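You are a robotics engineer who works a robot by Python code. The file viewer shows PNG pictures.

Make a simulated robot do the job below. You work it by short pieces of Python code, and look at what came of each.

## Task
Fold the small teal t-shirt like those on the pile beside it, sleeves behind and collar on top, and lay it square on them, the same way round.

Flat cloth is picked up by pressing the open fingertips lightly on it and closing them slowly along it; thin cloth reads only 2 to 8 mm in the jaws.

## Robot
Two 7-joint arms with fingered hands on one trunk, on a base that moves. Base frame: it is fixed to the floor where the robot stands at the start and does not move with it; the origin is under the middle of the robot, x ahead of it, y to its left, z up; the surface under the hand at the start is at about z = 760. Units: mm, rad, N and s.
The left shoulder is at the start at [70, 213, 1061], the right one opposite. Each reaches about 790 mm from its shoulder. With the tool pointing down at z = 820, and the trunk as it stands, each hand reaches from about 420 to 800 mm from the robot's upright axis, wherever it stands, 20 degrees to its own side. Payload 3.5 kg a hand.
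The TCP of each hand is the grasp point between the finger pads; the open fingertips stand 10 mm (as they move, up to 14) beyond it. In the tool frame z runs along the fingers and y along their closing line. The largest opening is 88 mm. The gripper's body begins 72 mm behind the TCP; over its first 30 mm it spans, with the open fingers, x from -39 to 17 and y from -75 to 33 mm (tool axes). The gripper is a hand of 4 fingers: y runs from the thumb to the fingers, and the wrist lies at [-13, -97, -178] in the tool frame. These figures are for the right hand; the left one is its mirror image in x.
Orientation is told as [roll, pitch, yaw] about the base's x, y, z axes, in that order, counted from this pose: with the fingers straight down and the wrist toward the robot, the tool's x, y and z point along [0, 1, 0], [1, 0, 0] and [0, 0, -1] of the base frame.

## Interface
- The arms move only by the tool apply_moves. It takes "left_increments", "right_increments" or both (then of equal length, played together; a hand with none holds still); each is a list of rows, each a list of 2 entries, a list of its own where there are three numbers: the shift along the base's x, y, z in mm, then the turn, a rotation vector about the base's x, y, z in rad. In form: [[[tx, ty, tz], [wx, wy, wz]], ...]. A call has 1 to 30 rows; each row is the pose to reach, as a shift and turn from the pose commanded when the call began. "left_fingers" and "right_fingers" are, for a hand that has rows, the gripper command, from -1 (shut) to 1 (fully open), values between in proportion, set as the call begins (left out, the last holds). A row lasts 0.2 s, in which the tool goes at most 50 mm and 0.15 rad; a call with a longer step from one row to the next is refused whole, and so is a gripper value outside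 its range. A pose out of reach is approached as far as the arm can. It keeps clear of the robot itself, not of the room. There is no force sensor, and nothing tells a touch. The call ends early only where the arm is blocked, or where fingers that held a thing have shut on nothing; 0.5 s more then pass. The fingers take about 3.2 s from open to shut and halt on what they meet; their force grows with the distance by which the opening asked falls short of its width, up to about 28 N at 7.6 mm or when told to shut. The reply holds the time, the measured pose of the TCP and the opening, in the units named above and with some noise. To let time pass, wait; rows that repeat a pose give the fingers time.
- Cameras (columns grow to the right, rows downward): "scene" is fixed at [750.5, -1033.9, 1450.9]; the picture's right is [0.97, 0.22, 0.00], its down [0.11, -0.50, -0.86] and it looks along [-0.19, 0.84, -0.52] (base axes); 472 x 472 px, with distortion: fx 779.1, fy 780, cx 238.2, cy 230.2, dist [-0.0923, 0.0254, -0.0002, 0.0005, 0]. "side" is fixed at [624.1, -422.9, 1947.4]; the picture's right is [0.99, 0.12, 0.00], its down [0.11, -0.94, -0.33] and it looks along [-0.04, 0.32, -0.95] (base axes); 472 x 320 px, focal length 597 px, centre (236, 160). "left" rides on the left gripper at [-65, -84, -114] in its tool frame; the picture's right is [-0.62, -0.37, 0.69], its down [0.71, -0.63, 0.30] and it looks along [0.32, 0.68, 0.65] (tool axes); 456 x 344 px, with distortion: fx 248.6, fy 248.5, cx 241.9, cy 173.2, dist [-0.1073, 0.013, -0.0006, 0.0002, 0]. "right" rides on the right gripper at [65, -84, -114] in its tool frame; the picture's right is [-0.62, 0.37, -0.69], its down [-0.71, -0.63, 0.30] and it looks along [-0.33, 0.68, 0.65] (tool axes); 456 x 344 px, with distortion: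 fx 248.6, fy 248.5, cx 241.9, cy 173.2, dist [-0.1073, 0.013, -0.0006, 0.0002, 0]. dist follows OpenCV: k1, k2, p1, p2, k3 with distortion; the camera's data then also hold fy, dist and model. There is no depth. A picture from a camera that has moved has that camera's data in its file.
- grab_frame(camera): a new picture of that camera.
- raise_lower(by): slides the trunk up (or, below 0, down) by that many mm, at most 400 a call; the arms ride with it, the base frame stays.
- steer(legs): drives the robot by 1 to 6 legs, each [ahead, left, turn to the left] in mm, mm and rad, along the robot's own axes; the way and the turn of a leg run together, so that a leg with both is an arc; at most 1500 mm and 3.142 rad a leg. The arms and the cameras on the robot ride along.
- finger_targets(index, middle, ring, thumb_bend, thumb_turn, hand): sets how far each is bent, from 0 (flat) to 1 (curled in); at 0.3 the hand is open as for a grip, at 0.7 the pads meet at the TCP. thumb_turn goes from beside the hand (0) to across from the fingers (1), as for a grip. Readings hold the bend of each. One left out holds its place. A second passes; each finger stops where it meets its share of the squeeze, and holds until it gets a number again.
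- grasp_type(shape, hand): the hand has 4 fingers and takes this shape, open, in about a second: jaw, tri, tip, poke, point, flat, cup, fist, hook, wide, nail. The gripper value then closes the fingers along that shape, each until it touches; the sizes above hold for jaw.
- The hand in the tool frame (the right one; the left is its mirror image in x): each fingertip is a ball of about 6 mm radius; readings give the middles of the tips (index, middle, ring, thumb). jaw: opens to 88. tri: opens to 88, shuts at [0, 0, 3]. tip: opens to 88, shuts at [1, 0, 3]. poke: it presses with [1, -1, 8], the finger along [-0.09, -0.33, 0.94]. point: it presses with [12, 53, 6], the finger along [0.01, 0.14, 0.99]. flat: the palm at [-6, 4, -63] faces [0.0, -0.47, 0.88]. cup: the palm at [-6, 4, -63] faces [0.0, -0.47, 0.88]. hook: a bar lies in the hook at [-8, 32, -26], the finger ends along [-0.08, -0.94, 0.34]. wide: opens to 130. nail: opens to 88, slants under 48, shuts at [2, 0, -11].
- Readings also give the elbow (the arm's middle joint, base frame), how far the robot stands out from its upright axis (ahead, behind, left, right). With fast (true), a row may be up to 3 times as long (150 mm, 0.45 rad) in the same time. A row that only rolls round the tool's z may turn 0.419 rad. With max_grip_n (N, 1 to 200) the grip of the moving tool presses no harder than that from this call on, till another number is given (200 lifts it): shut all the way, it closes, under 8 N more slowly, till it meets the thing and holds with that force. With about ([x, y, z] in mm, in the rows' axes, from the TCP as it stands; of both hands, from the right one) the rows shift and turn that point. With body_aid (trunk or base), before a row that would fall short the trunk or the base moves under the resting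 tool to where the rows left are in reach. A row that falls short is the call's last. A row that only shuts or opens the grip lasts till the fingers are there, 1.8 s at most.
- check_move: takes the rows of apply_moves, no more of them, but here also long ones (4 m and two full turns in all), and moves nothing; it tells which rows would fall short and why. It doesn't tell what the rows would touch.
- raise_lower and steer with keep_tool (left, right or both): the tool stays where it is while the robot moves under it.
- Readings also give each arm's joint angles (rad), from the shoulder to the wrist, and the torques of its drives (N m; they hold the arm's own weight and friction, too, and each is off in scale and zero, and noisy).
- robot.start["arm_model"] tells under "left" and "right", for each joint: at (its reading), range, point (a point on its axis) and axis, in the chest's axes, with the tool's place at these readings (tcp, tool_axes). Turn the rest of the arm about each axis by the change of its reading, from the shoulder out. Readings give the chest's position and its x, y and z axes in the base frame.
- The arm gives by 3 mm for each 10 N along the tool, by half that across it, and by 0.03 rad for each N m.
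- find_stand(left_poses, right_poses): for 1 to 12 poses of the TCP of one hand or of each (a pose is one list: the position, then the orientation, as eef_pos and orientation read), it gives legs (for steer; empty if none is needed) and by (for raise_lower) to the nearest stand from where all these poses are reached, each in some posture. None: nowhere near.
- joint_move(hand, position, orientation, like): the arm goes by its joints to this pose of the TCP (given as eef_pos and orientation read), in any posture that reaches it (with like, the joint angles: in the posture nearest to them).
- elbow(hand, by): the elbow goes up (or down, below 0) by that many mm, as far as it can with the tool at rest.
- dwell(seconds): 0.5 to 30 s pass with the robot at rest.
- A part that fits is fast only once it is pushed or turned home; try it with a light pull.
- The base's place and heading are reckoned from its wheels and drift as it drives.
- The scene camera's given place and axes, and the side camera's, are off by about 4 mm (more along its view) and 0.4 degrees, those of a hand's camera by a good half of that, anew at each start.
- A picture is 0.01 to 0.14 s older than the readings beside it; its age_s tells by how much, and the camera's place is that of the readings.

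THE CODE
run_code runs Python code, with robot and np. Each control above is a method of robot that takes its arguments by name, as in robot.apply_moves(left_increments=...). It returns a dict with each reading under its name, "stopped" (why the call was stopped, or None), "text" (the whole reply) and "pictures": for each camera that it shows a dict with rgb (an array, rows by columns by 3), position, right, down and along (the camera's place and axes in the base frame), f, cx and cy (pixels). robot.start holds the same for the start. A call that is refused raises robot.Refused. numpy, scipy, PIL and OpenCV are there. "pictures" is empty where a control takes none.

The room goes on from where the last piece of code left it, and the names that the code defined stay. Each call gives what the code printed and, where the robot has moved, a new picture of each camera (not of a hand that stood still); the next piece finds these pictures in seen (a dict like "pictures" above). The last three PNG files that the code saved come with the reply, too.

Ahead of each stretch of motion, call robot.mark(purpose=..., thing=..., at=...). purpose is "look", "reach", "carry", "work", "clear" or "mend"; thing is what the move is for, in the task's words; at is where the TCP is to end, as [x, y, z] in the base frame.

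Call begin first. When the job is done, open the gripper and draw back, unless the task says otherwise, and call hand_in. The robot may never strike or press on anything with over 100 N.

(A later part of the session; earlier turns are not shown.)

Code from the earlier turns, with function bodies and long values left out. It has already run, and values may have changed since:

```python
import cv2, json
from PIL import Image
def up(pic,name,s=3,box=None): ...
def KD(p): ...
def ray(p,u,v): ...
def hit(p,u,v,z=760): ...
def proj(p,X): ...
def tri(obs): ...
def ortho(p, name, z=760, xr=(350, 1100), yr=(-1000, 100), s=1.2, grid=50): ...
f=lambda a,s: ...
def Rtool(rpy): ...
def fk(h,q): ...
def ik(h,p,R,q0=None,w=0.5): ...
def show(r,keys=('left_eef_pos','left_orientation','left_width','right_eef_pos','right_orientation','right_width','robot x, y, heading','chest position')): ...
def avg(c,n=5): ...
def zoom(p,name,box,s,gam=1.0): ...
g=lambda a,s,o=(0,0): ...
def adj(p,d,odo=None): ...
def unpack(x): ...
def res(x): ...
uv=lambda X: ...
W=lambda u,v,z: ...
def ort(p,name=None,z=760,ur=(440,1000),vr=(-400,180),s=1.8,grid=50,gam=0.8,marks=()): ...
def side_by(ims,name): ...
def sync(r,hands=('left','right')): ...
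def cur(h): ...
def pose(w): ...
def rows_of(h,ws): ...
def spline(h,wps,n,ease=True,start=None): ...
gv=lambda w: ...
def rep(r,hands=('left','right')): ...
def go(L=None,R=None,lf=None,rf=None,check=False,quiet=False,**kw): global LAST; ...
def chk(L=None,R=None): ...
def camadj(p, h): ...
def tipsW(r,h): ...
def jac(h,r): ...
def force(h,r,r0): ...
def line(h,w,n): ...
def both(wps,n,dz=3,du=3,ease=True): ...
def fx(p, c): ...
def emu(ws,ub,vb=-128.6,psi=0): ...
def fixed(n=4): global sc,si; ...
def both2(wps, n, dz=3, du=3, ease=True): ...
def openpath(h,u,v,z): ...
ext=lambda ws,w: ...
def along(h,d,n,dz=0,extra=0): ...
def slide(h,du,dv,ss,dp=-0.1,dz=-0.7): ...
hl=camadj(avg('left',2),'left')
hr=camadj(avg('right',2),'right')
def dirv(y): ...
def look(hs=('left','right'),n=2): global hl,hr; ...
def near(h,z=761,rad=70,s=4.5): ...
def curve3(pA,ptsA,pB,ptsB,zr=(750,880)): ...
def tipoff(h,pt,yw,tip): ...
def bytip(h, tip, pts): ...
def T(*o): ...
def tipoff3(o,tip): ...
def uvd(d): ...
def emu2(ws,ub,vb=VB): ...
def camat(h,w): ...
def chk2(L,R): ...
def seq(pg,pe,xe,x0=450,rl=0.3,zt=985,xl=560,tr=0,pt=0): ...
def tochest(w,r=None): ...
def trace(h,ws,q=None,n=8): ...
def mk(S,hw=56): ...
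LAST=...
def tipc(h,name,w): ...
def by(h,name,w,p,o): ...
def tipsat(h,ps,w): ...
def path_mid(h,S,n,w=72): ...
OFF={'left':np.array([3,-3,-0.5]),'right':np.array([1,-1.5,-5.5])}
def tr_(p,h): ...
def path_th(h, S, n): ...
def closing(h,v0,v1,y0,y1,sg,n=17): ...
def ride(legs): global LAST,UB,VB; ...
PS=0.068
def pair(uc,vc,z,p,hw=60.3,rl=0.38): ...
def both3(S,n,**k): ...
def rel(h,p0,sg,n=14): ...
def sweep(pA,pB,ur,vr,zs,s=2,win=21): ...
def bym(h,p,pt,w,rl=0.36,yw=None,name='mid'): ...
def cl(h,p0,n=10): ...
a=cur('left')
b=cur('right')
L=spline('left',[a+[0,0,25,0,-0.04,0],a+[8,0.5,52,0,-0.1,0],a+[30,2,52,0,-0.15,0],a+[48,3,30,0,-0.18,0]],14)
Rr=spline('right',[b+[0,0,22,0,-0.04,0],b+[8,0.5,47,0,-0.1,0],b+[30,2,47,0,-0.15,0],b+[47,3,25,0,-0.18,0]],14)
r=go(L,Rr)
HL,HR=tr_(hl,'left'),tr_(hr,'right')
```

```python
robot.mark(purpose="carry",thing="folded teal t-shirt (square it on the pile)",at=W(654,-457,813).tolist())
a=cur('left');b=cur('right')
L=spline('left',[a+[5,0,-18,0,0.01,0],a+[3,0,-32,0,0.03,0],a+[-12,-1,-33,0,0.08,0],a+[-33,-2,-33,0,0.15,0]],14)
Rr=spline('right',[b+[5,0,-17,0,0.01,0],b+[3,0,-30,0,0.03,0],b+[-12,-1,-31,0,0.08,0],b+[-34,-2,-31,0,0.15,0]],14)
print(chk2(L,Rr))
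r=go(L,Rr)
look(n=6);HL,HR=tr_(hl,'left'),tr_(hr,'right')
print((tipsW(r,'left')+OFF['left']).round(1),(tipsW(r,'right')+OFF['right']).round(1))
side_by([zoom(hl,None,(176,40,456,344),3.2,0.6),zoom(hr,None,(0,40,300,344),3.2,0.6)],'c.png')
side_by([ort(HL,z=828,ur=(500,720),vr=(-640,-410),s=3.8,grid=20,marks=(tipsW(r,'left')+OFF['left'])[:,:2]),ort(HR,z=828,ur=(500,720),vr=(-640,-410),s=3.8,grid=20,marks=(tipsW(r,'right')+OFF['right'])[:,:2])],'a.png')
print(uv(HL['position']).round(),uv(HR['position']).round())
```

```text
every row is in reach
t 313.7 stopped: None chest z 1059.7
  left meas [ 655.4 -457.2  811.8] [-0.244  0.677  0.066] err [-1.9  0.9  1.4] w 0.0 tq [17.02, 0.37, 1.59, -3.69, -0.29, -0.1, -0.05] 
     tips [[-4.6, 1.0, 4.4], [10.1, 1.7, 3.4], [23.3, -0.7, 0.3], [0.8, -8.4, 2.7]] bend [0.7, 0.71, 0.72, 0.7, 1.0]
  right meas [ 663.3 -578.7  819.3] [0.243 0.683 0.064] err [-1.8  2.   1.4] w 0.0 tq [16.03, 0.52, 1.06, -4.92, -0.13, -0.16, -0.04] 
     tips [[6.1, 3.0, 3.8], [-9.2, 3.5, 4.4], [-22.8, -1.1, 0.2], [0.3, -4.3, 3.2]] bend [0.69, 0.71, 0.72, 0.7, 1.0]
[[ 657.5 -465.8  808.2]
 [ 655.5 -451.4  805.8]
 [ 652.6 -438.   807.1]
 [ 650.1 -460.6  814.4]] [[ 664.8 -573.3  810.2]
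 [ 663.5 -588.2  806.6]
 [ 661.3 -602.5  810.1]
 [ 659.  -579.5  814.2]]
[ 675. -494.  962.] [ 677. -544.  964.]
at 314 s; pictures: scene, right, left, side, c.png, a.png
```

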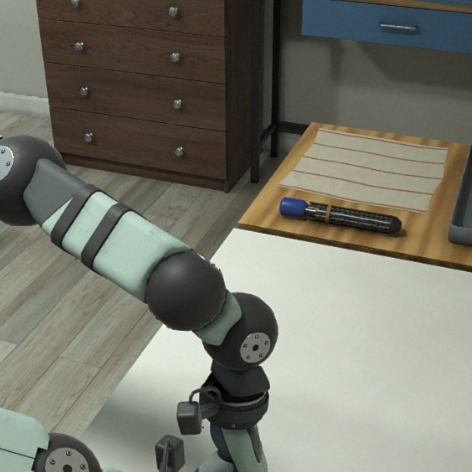

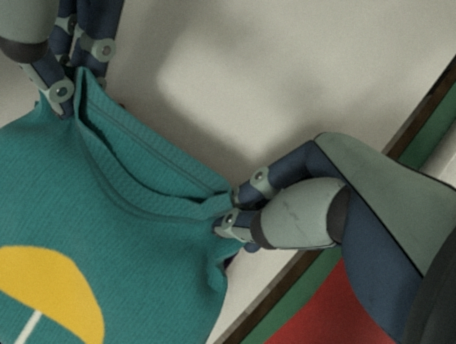

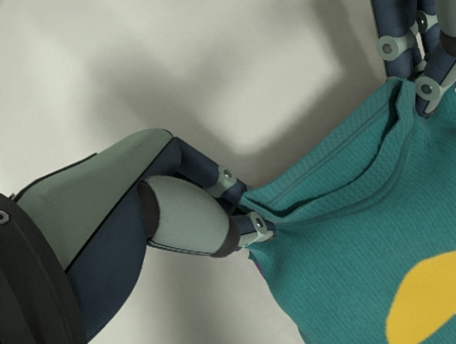

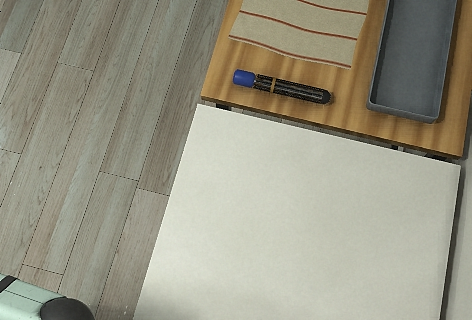

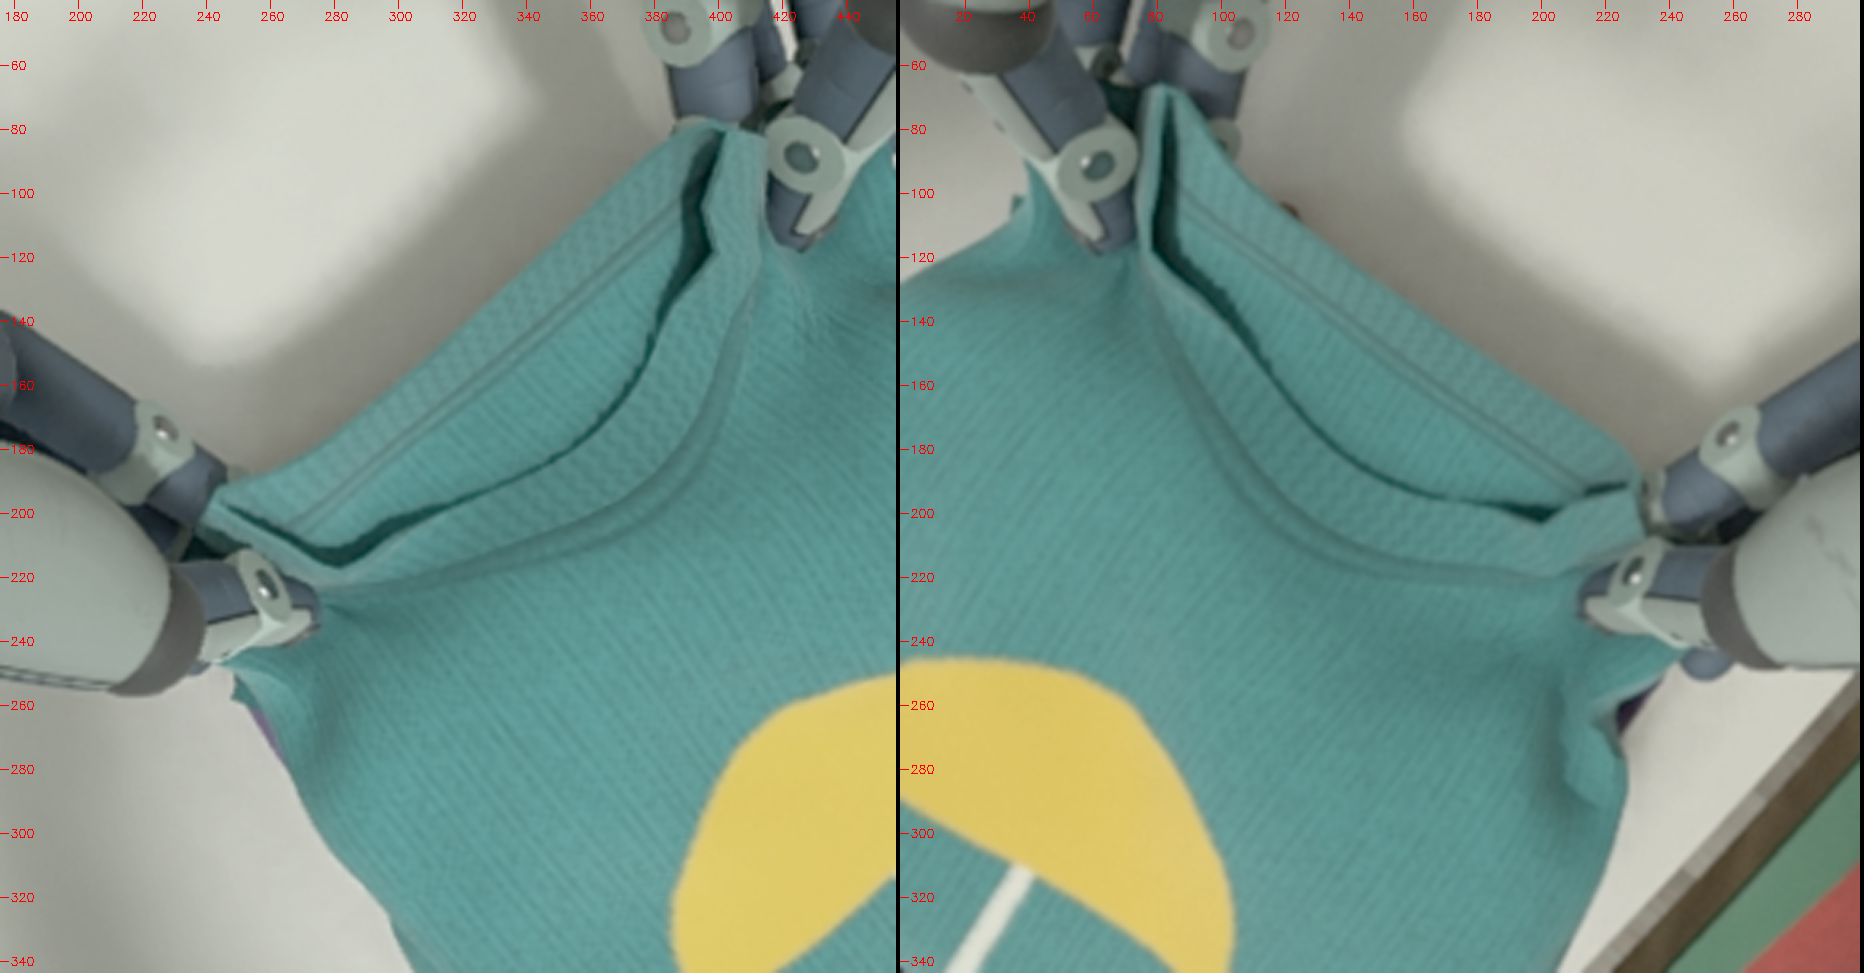

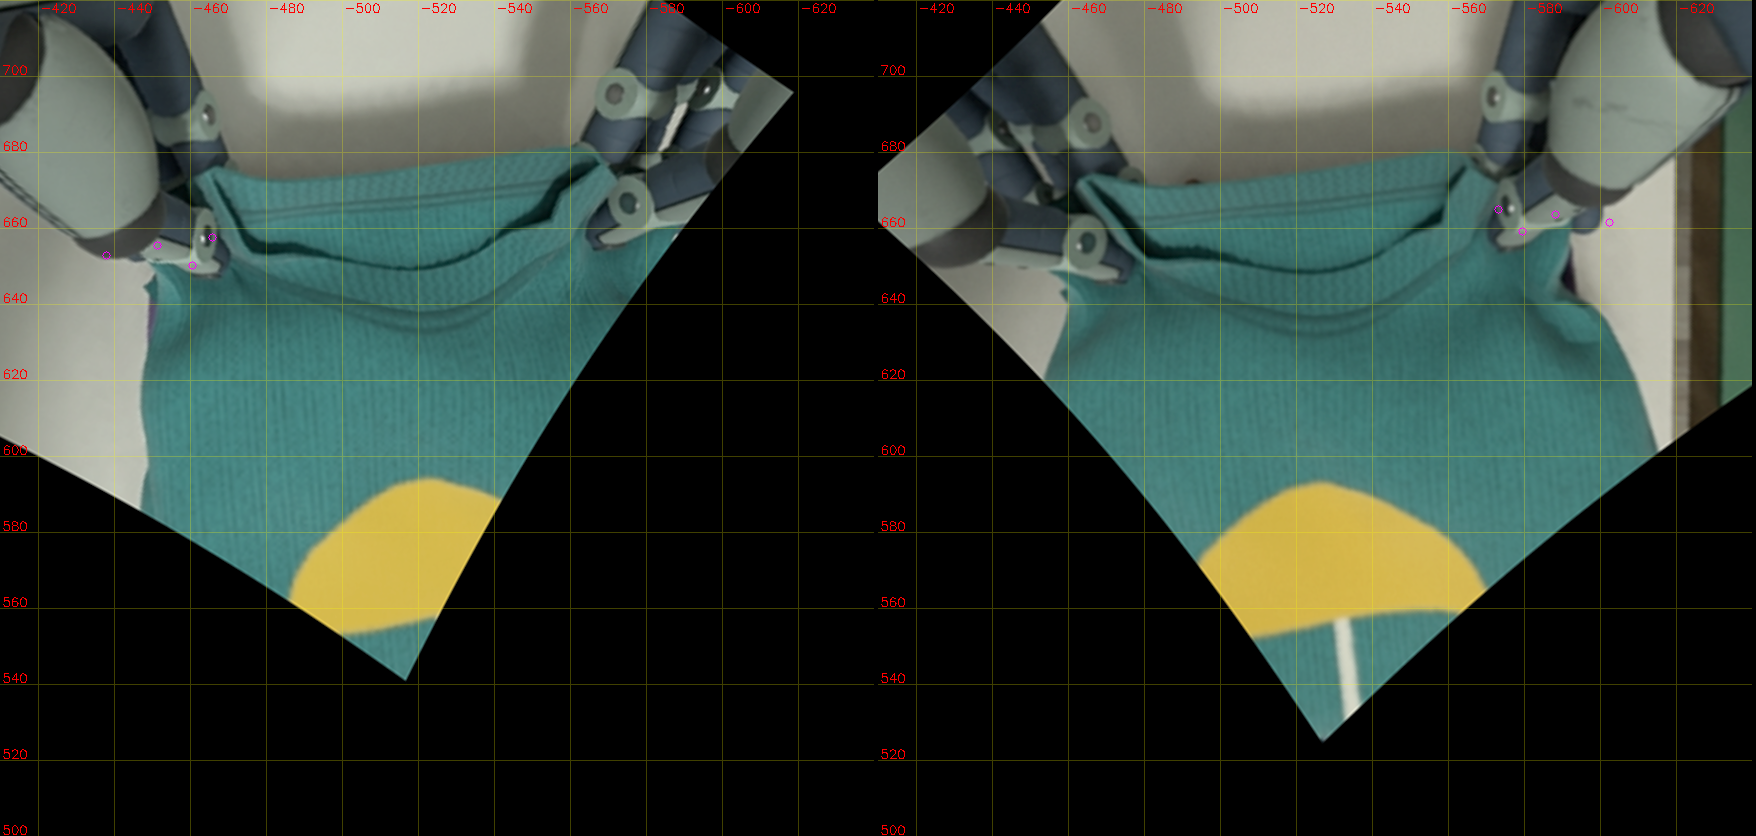

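```python
print(uv(hit(HR,120.5,103.5,759)).round(1))
robot.mark(purpose="mend",thing="teal t-shirt on the pile (the pile slid along)",at=W(628,-459,820).tolist())
a=cur('left');b=cur('right')
L=spline('left',[a+[0,0,8,0,0,0],a+[-8,-0.5,9,0,0.02,0],a+[-20,-1,9,0,0.05,0]],10)
Rr=spline('right',[b+[0,0,8,0,0,0],b+[-8,-0.5,9,0,0.02,0],b+[-20,-1,9,0,0.05,0]],10)
r=go(L,Rr)
look(n=6);HL,HR=tr_(hl,'left'),tr_(hr,'right')
print((tipsW(r,'left')+OFF['left']).round(1),(tipsW(r,'right')+OFF['right']).round(1))
side_by([zoom(hl,None,(176,40,456,344),3.2,0.6),zoom(hr,None,(0,40,300,344),3.2,0.6)],'c.png')
side_by([ort(HL,z=828,ur=(500,720),vr=(-640,-410),s=3.8,grid=20,marks=(tipsW(r,'left')+OFF['left'])[:,:2]),ort(HR,z=828,ur=(500,720),vr=(-640,-410),s=3.8,grid=20,marks=(tipsW(r,'right')+OFF['right'])[:,:2])],'a.png')
print(uv(HL['position']).round(),uv(HR['position']).round())
```

```text
[ 670.4 -465.3  759. ]
t 316.0 stopped: None chest z 1059.7
  left meas [ 634.9 -458.3  821.1] [-0.251  0.733  0.061] err [-2.3  0.8  1.7] w 0.0 tq [18.21, 1.23, 2.4, -3.39, -0.23, -0.04, -0.03] 
     tips [[-4.6, 1.0, 4.4], [10.1, 1.7, 3.4], [23.3, -0.7, 0.3], [0.8, -8.4, 2.7]] bend [0.7, 0.71, 0.72, 0.7, 1.0]
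  right meas [ 643.3 -580.   828.5] [0.248 0.734 0.067] err [-1.8  1.8  1.6] w 0.0 tq [15.88, 0.64, 1.02, -5.09, -0.17, -0.21, -0.03] 
     tips [[6.1, 3.0, 3.8], [-9.2, 3.5, 4.4], [-22.8, -1.1, 0.2], [0.3, -4.3, 3.2]] bend [0.69, 0.71, 0.72, 0.7, 1.0]
[[ 636.9 -466.9  817.6]
 [ 634.8 -452.6  815.2]
 [ 632.  -439.1  816.6]
 [ 629.8 -461.7  824.1]] [[ 644.6 -574.6  819.4]
 [ 643.1 -589.4  815.8]
 [ 641.1 -603.8  819.4]
 [ 639.  -580.7  823.6]]
[ 662. -494.  970.] [ 665. -545.  972.]
at 316 s; pictures: scene, right, left, side, c.png, a.png
```

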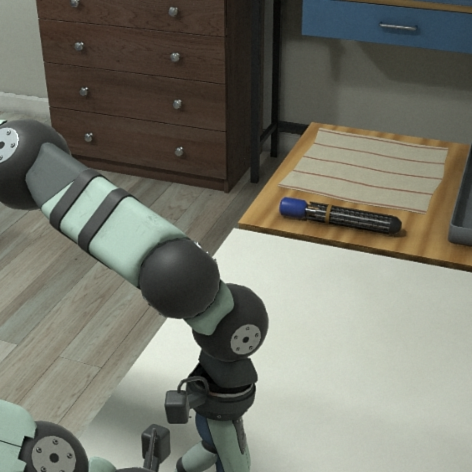

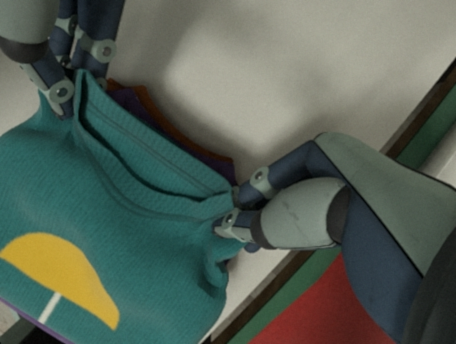

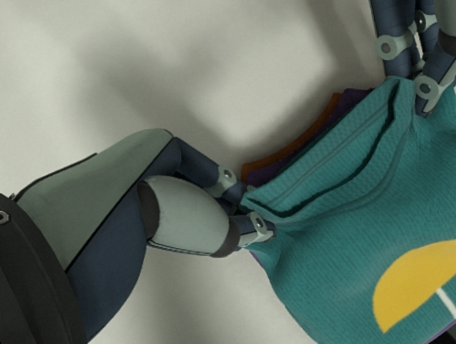

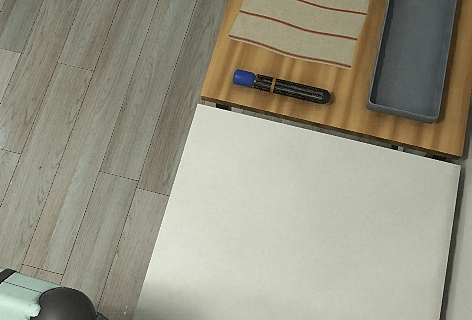

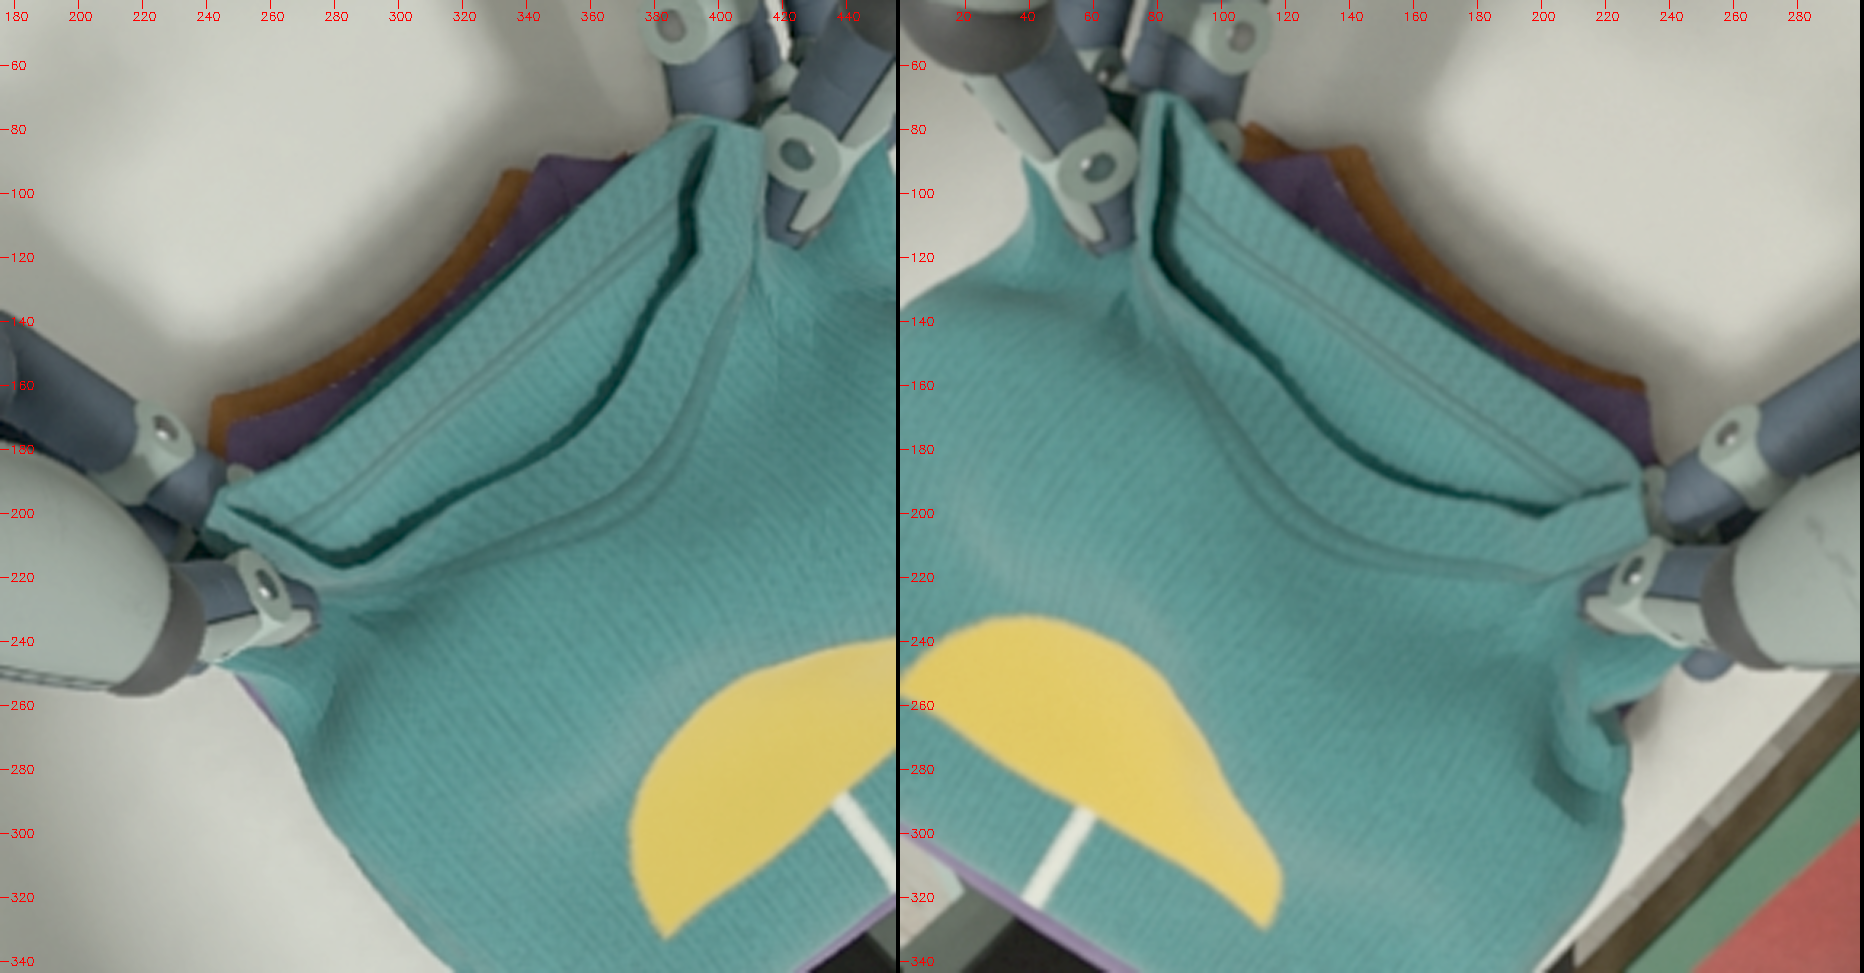

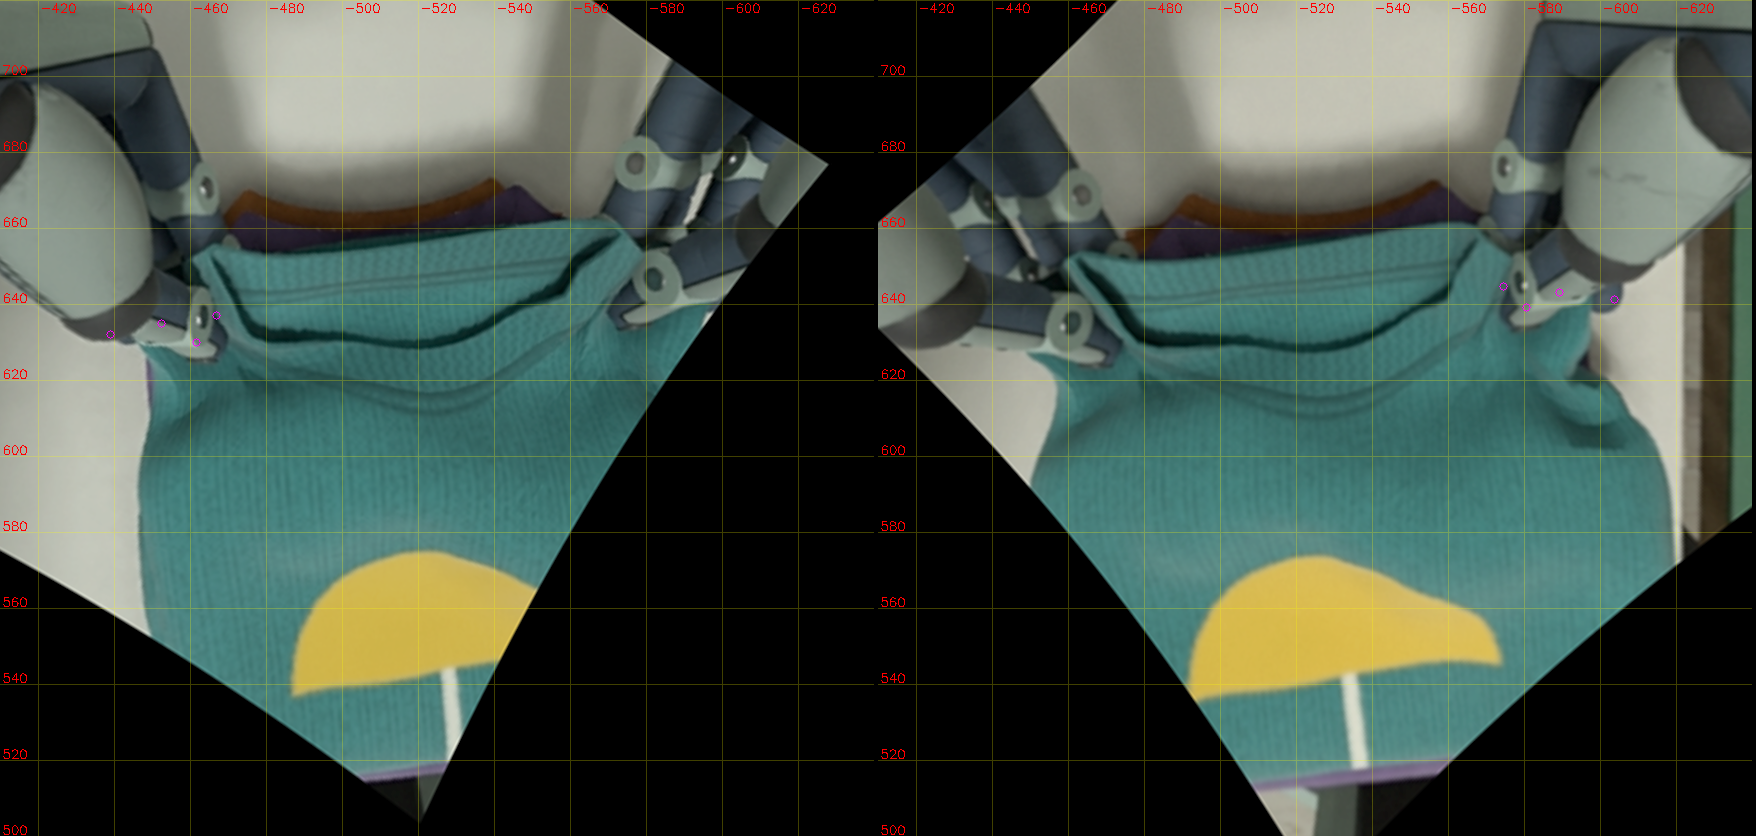

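```python
print(cur('left'),cur('right'))
```

```text
[ 637.261 -459.145  819.393   -0.25     0.74     0.068] [ 645.176 -581.726  826.893    0.25     0.74     0.068]
at 316 s; pictures: none, as the robot has not moved
```

```python
look(n=3);HL,HR=tr_(hl,'left'),tr_(hr,'right')
side_by([zoom(HL,None,(0,0,456,344),2,0.8),zoom(HR,None,(0,0,456,344),2,0.8)],'a.png')
side_by([ort(HL,z=820,ur=(430,760),vr=(-680,-380),s=2.5),ort(HR,z=820,ur=(430,760),vr=(-680,-380),s=2.5)],'b.png')
print(uv(HL['position']),uv(HR['position']))
print(tipsW(LAST,'left'),tipsW(LAST,'right'))
print(LAST['left_fingertips'],LAST['right_fingertips'])
```

```text
[ 662.094 -493.519  970.1  ] [ 664.704 -544.973  972.   ]
[[ 633.943 -463.938  818.112]
 [ 631.787 -449.555  815.651]
 [ 628.996 -436.143  817.052]
 [ 626.829 -458.709  824.629]] [[ 643.634 -573.09   824.867]
 [ 642.088 -587.912  821.312]
 [ 640.122 -602.29   824.937]
 [ 638.049 -579.248  829.132]]
[[-4.6, 1.0, 4.4], [10.1, 1.7, 3.4], [23.3, -0.7, 0.3], [0.8, -8.4, 2.7]] [[6.1, 3.0, 3.8], [-9.2, 3.5, 4.4], [-22.8, -1.1, 0.2], [0.3, -4.3, 3.2]]
at 316 s; pictures: a.png, b.png
```

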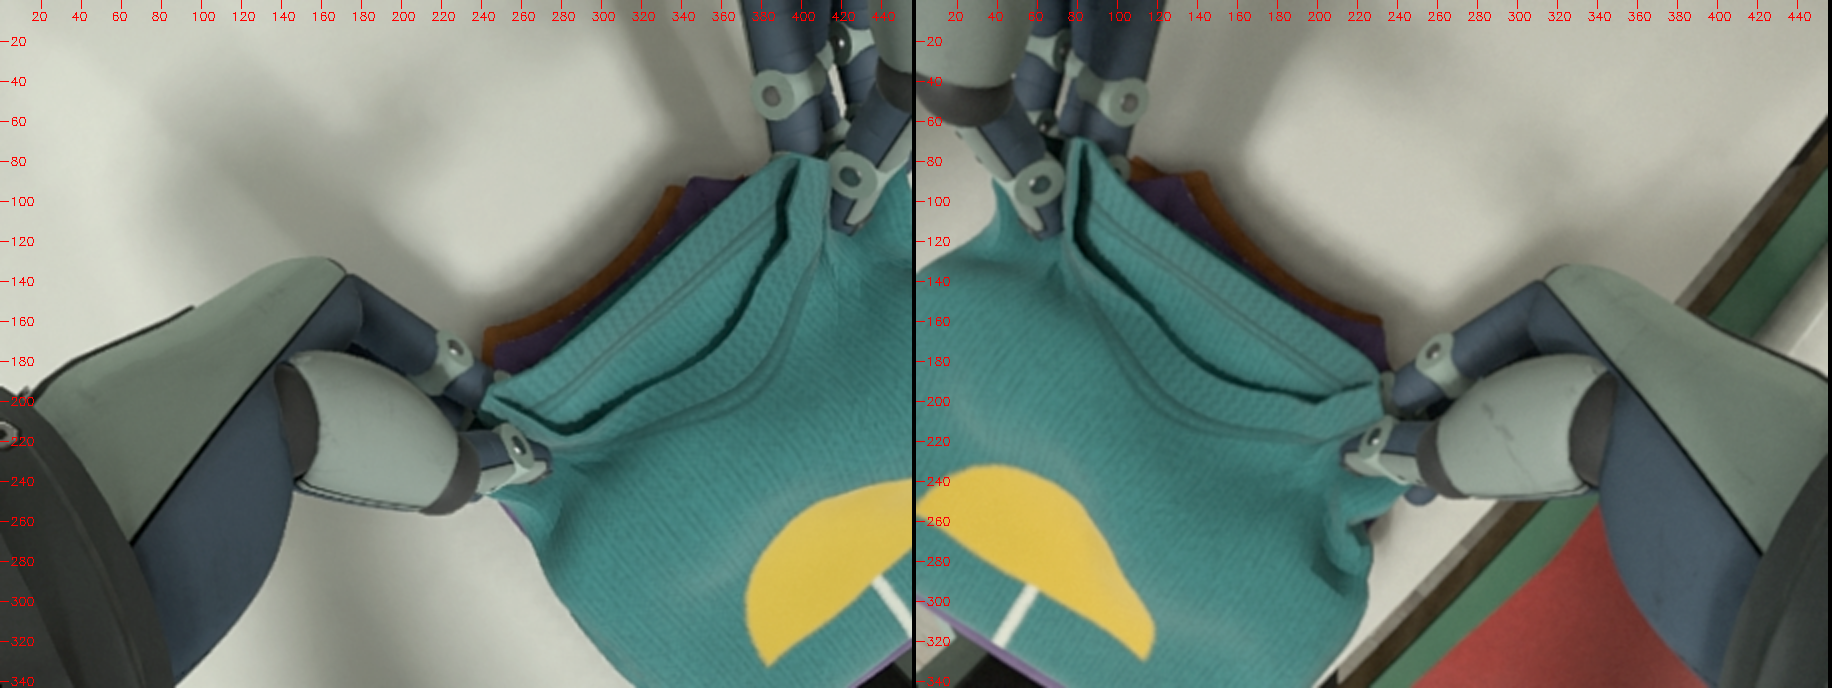

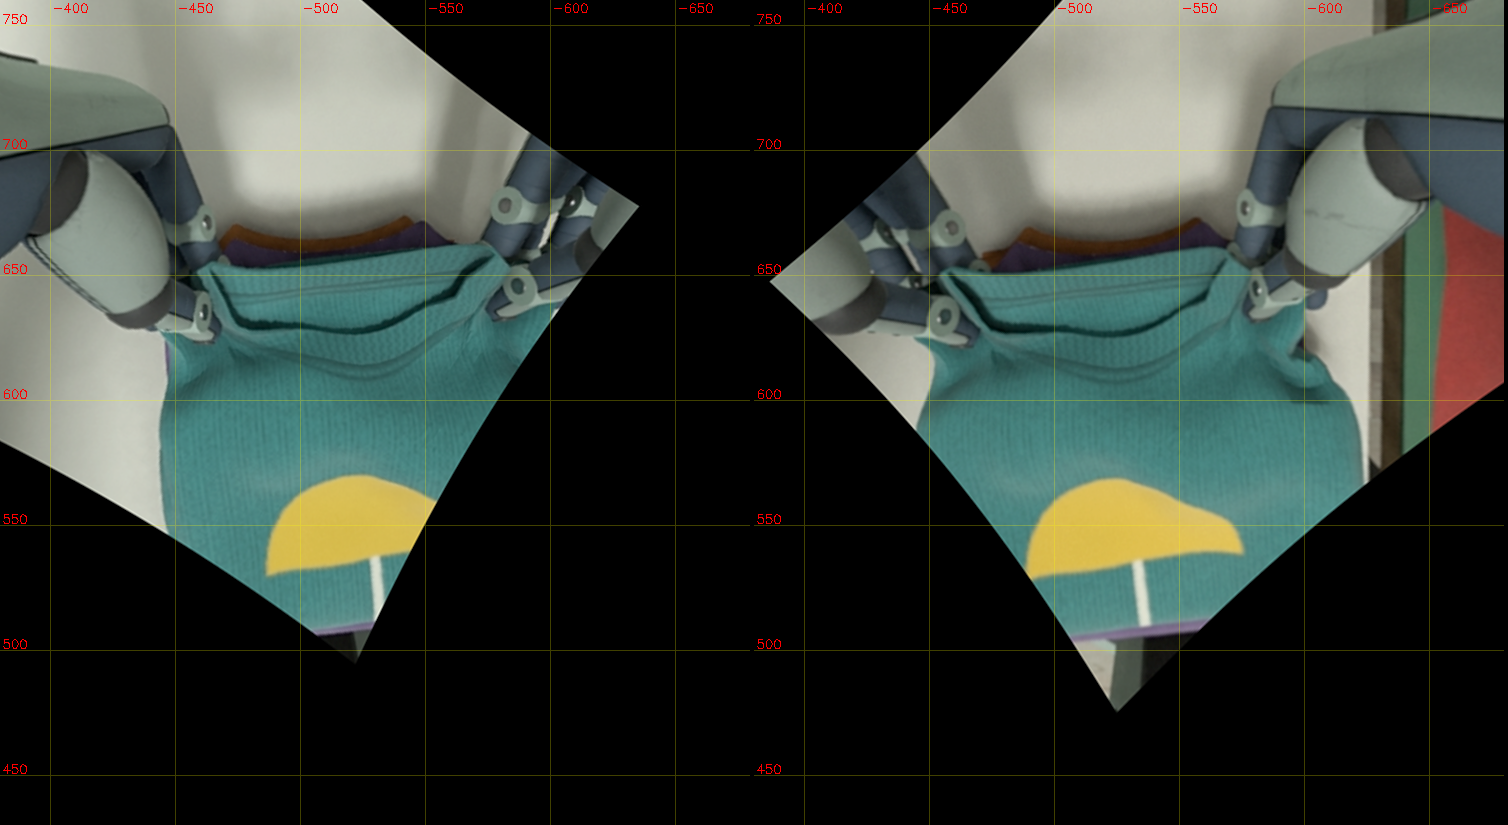

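```python
side_by([zoom(HL,None,(220,70,420,220),4.5,0.6),zoom(HR,None,(60,60,260,210),4.5,0.6)],'a.png')
side_by([zoom(HL,None,(340,220,456,344),7,0.7),zoom(HR,None,(0,220,130,344),7,0.7)],'b.png')
```

```text
at 316 s; pictures: a.png, b.png
```

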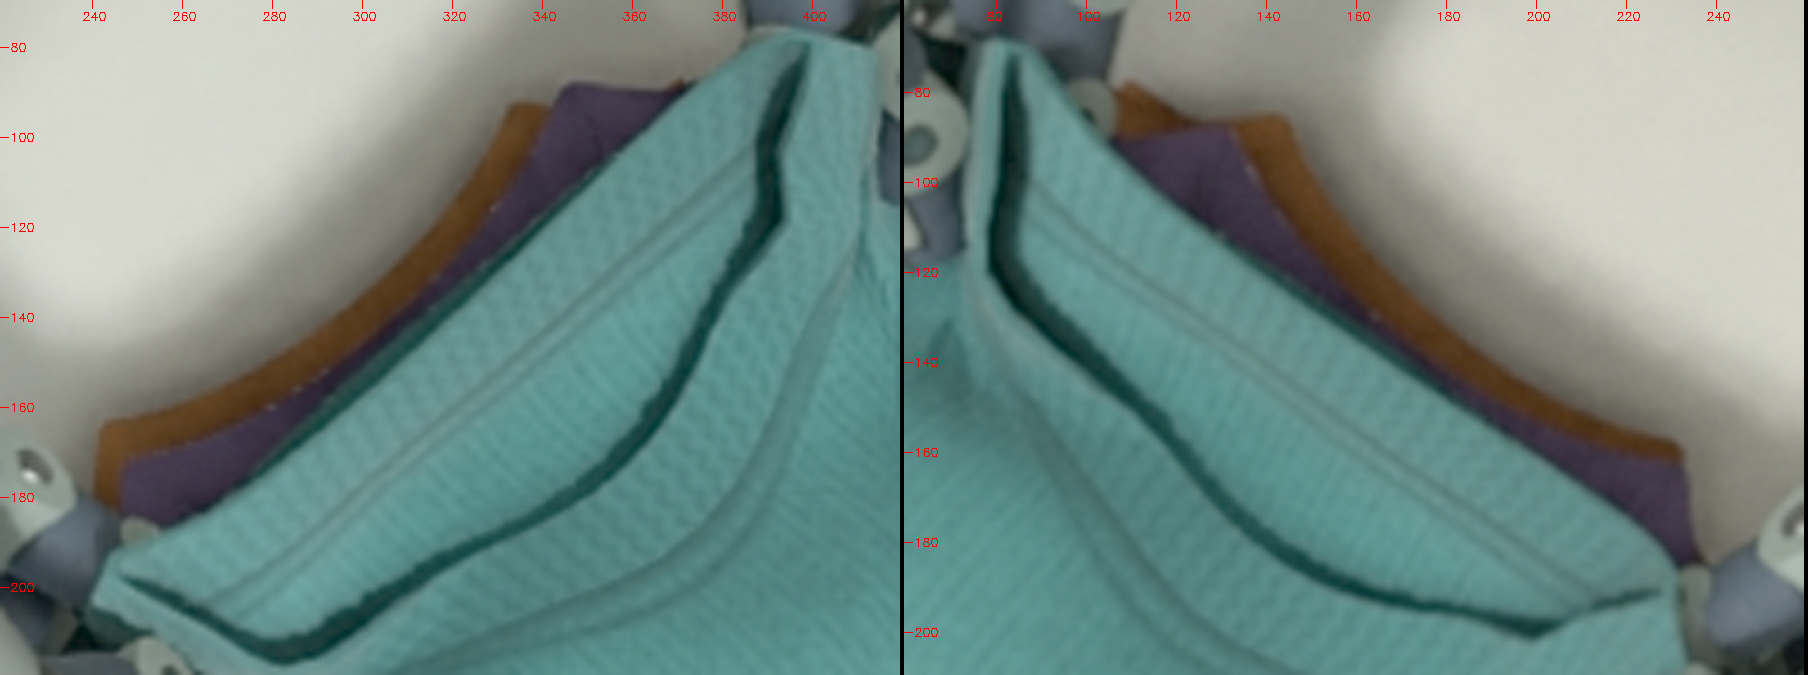

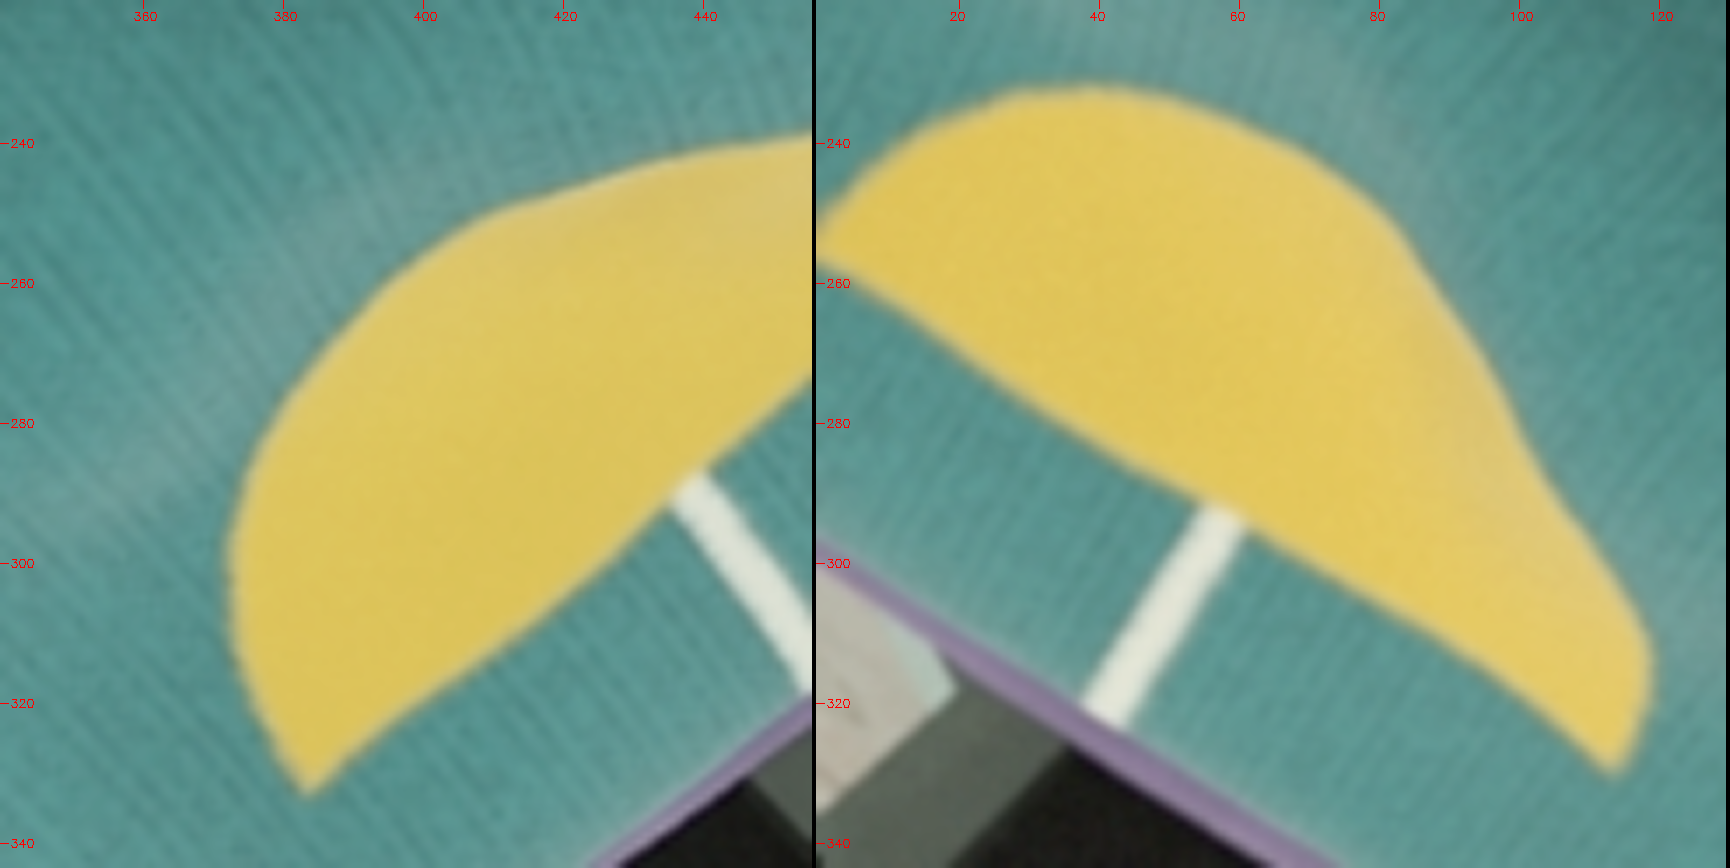

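```python
print('orange L');T((HL,242.5,163.5),(HR,143.5,85.5))
print('orange R');T((HL,333,92.5),(HR,232,158))
print('purple L');T((HL,248,171),(HR,132,87.5))
print('purple R');T((HL,345,88.5),(HR,233,163))
print('handle top');T((HL,437.5,289),(HR,58,292.5))
print('umb left');T((HL,383.5,333),(HR,-3,255))
print('teal neck L');T((HL,245,196),(HR,83.5,69.5))
print('teal neck R');T((HL,399.5,78),(HR,230,190))
for nm,px in(('teal sil',(40,321)),('purple sil',(38,325.5))):
    print(nm,[uv(hit(HR,*px,z)).round(1).tolist() for z in (780,790,800,810,820,830,840)])
print([uv(hit(HR,143.5,85.5,z)).round(1) for z in(759,)],uv(hit(HR,232,158,762)).round(1),uv(hit(HL,242.5,163.5,759)).round(1),uv(hit(HL,333,92.5,762)).round(1))
```

```text
orange L
[ 672.6 -466.3  758.4] [[1.3, 1.4], [1.2, -1.6]]
orange R
[ 678.1 -561.6  758.1] [[0.8, 0.9], [0.7, -0.9]]
purple L
[ 664.6 -469.2  780. ] [[1.0, 1.2], [1.0, -1.3]]
purple R
[ 674.1 -563.1  780.8] [[0.5, 0.6], [0.4, -0.6]]
handle top
[ 528.5 -532.1  810.4] [[0.6, 0.8], [0.7, -0.8]]
umb left
[ 523.2 -486.2  813.5] [[0.7, 1.0], [0.9, -0.8]]
teal neck L
[ 654.  -467.6  838.7] [[0.6, 0.8], [0.7, -0.8]]
teal neck R
[ 659.2 -565.9  841.6] [[0.1, 0.1], [0.1, -0.1]]
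teal sil [[469.8, -533.5, 780.0], [480.0, -534.1, 790.0], [490.1, -534.7, 800.0], [500.3, -535.3, 810.0], [510.4, -535.9, 820.0], [520.6, -536.5, 830.0], [530.7, -537.1, 840.0]]
purple sil [[465.0, -534.6, 780.0], [475.4, -535.1, 790.0], [485.8, -535.7, 800.0], [496.2, -536.2, 810.0], [506.6, -536.8, 820.0], [517.0, -537.3, 830.0], [527.4, -537.8, 840.0]]
[array([ 670.9, -466.8,  759. ])] [ 676.9 -561.4  762. ] [ 674.2 -466.2  759. ] [ 678.8 -560.3  762. ]
at 316 s; pictures: none, as the robot has not moved
```

```python
from scipy import ndimage as ndi
def sweep(ur,vr,zs,s=2,win=9,du=(-2,-1,0,1,2)):
    best=None
    sc=[]
    for z in zs:
        a=ort(HL,z=z,ur=ur,vr=vr,s=s,grid=0,gam=1).astype(np.float32)
        m=[]
        for d in du:
            b=ort(HR,z=z,ur=(ur[0]+d,ur[1]+d),vr=vr,s=s,grid=0,gam=1).astype(np.float32)
            A=a.mean(2);B=b.mean(2)
            A=A-ndi.gaussian_filter(A,6);B=B-ndi.gaussian_filter(B,6)
            c=ndi.gaussian_filter(A*B,win)/np.sqrt(ndi.gaussian_filter(A*A,win)*ndi.gaussian_filter(B*B,win)+1e-3)
            m.append(c)
        sc.append(np.max(m,0))
    return np.array(sc)
zs=np.arange(790,860,1.5);ur=(490,670);vr=(-600,-460)
S=sweep(ur,vr,zs)
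ims=[]
for v in(-490,-510,-530,-550):
    c=int((vr[1]-v)*2)
    im=np.clip(S[::-1,::-1,c],0,1)
    im=cv2.resize((im*255).astype(np.uint8),None,fx=2,fy=6,interpolation=cv2.INTER_NEAREST)
    im=np.dstack([im]*3).copy()
    for u in range(500,670,20):
        x=int((u-ur[0])*4);cv2.line(im,(x,0),(x,8),(255,0,0),1);cv2.putText(im,str(u),(x-12,20),0,0.4,(255,0,0),1)
    for z in range(800,860,10):
        y=int((zs[-1]-z)*4+3);cv2.line(im,(0,y),(8,y),(255,0,0),1);cv2.putText(im,str(z),(10,y+4),0,0.4,(255,0,0),1)
    cv2.putText(im,str(v),(300,50),0,0.6,(0,255,0),1)
    ims.append(im)
Image.fromarray(np.vstack([np.hstack(ims[:2]),np.hstack(ims[2:])])).save('a.png')
```

```text
at 316 s; pictures: a.png
```

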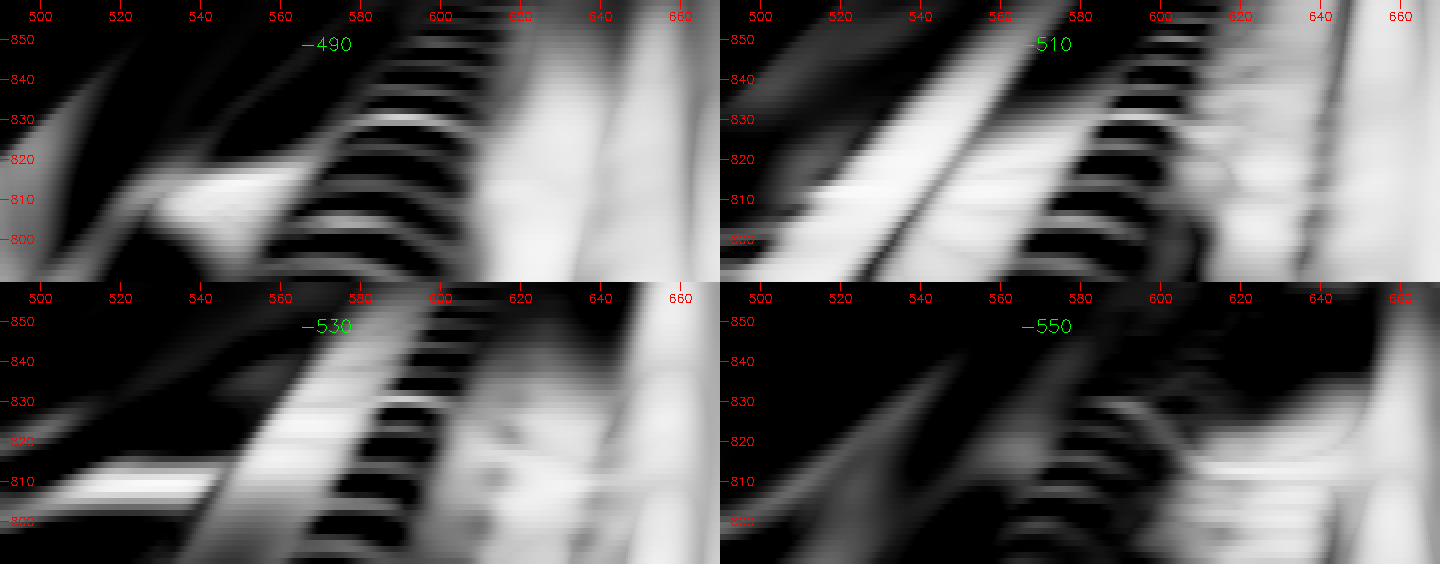

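```python
d=12
wl=cur('left')+[d*np.cos(PS),d*np.sin(PS)+0.5,2.5,0,0,0];wr=cur('right')+[d*np.cos(PS),d*np.sin(PS)-0.5,2.5,0,0,0]
L=spline('left',[wl],5);R=spline('right',[wr],5)
print(chk2(L,R))
robot.mark(purpose='work',thing='teal t-shirt',at=[float(x) for x in W(*wl[:3])])
r=go(L,R)
look(n=3);HL,HR=tr_(hl,'left'),tr_(hr,'right')
side_by([zoom(HL,None,(0,0,456,344),2,0.8),zoom(HR,None,(0,0,456,344),2,0.8)],'a.png')
side_by([ort(HL,z=815,ur=(430,760),vr=(-680,-380),s=2.5),ort(HR,z=815,ur=(430,760),vr=(-680,-380),s=2.5)],'b.png')
def prof(name,vs=(-490,-510,-530,-550),ur=(490,690),zs=np.arange(785,855,1.5)):
    vr=(min(vs)-25,max(vs)+25)
    S=sweep(ur,vr,zs);ims=[]
    for v in vs:
        c=int((vr[1]-v)*2)
        im=np.clip(S[::-1,::-1,c],0,1)
        im=cv2.resize((im*255).astype(np.uint8),None,fx=2,fy=6,interpolation=cv2.INTER_NEAREST)
        im=np.dstack([im]*3).copy()
        for u in range(500,ur[1],20):
            x=int((u-ur[0])*4);cv2.line(im,(x,0),(x,8),(255,0,0),1);cv2.putText(im,str(u),(x-12,20),0,0.4,(255,0,0),1)
        for z in range(790,int(zs[-1]),10):
            y=int((zs[-1]-z)*4+3);cv2.line(im,(0,y),(8,y),(255,0,0),1);cv2.putText(im,str(z),(10,y+4),0,0.4,(255,0,0),1)
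        cv2.putText(im,str(v),(300,50),0,0.6,(0,255,0),1)
        ims.append(im)
    Image.fromarray(np.vstack([np.hstack(ims[:2]),np.hstack(ims[2:])])).save(name)
prof('c.png')
```

```text
every row is in reach
t 317.5 stopped: None chest z 1059.7
  left meas [ 647.2 -456.9  823.3] [-0.251  0.733  0.061] err [-2.1  0.9  1.4] w 0.0 tq [17.94, 1.31, 1.74, -4.38, -0.26, 0.02, -0.05] 
     tips [[-4.6, 1.0, 4.4], [10.1, 1.7, 3.4], [23.3, -0.7, 0.3], [0.8, -8.4, 2.7]] bend [0.7, 0.71, 0.72, 0.7, 1.0]
  right meas [ 654.9 -580.   830.8] [0.248 0.734 0.067] err [-2.2  1.4  1.4] w 0.0 tq [16.18, 0.56, 0.87, -5.29, -0.21, -0.17, -0.06] 
     tips [[6.1, 3.0, 3.8], [-9.2, 3.5, 4.4], [-22.8, -1.1, 0.2], [0.3, -4.3, 3.2]] bend [0.69, 0.71, 0.72, 0.7, 1.0]
at 317 s; pictures: scene, right, left, side, a.png, b.png, c.png
```

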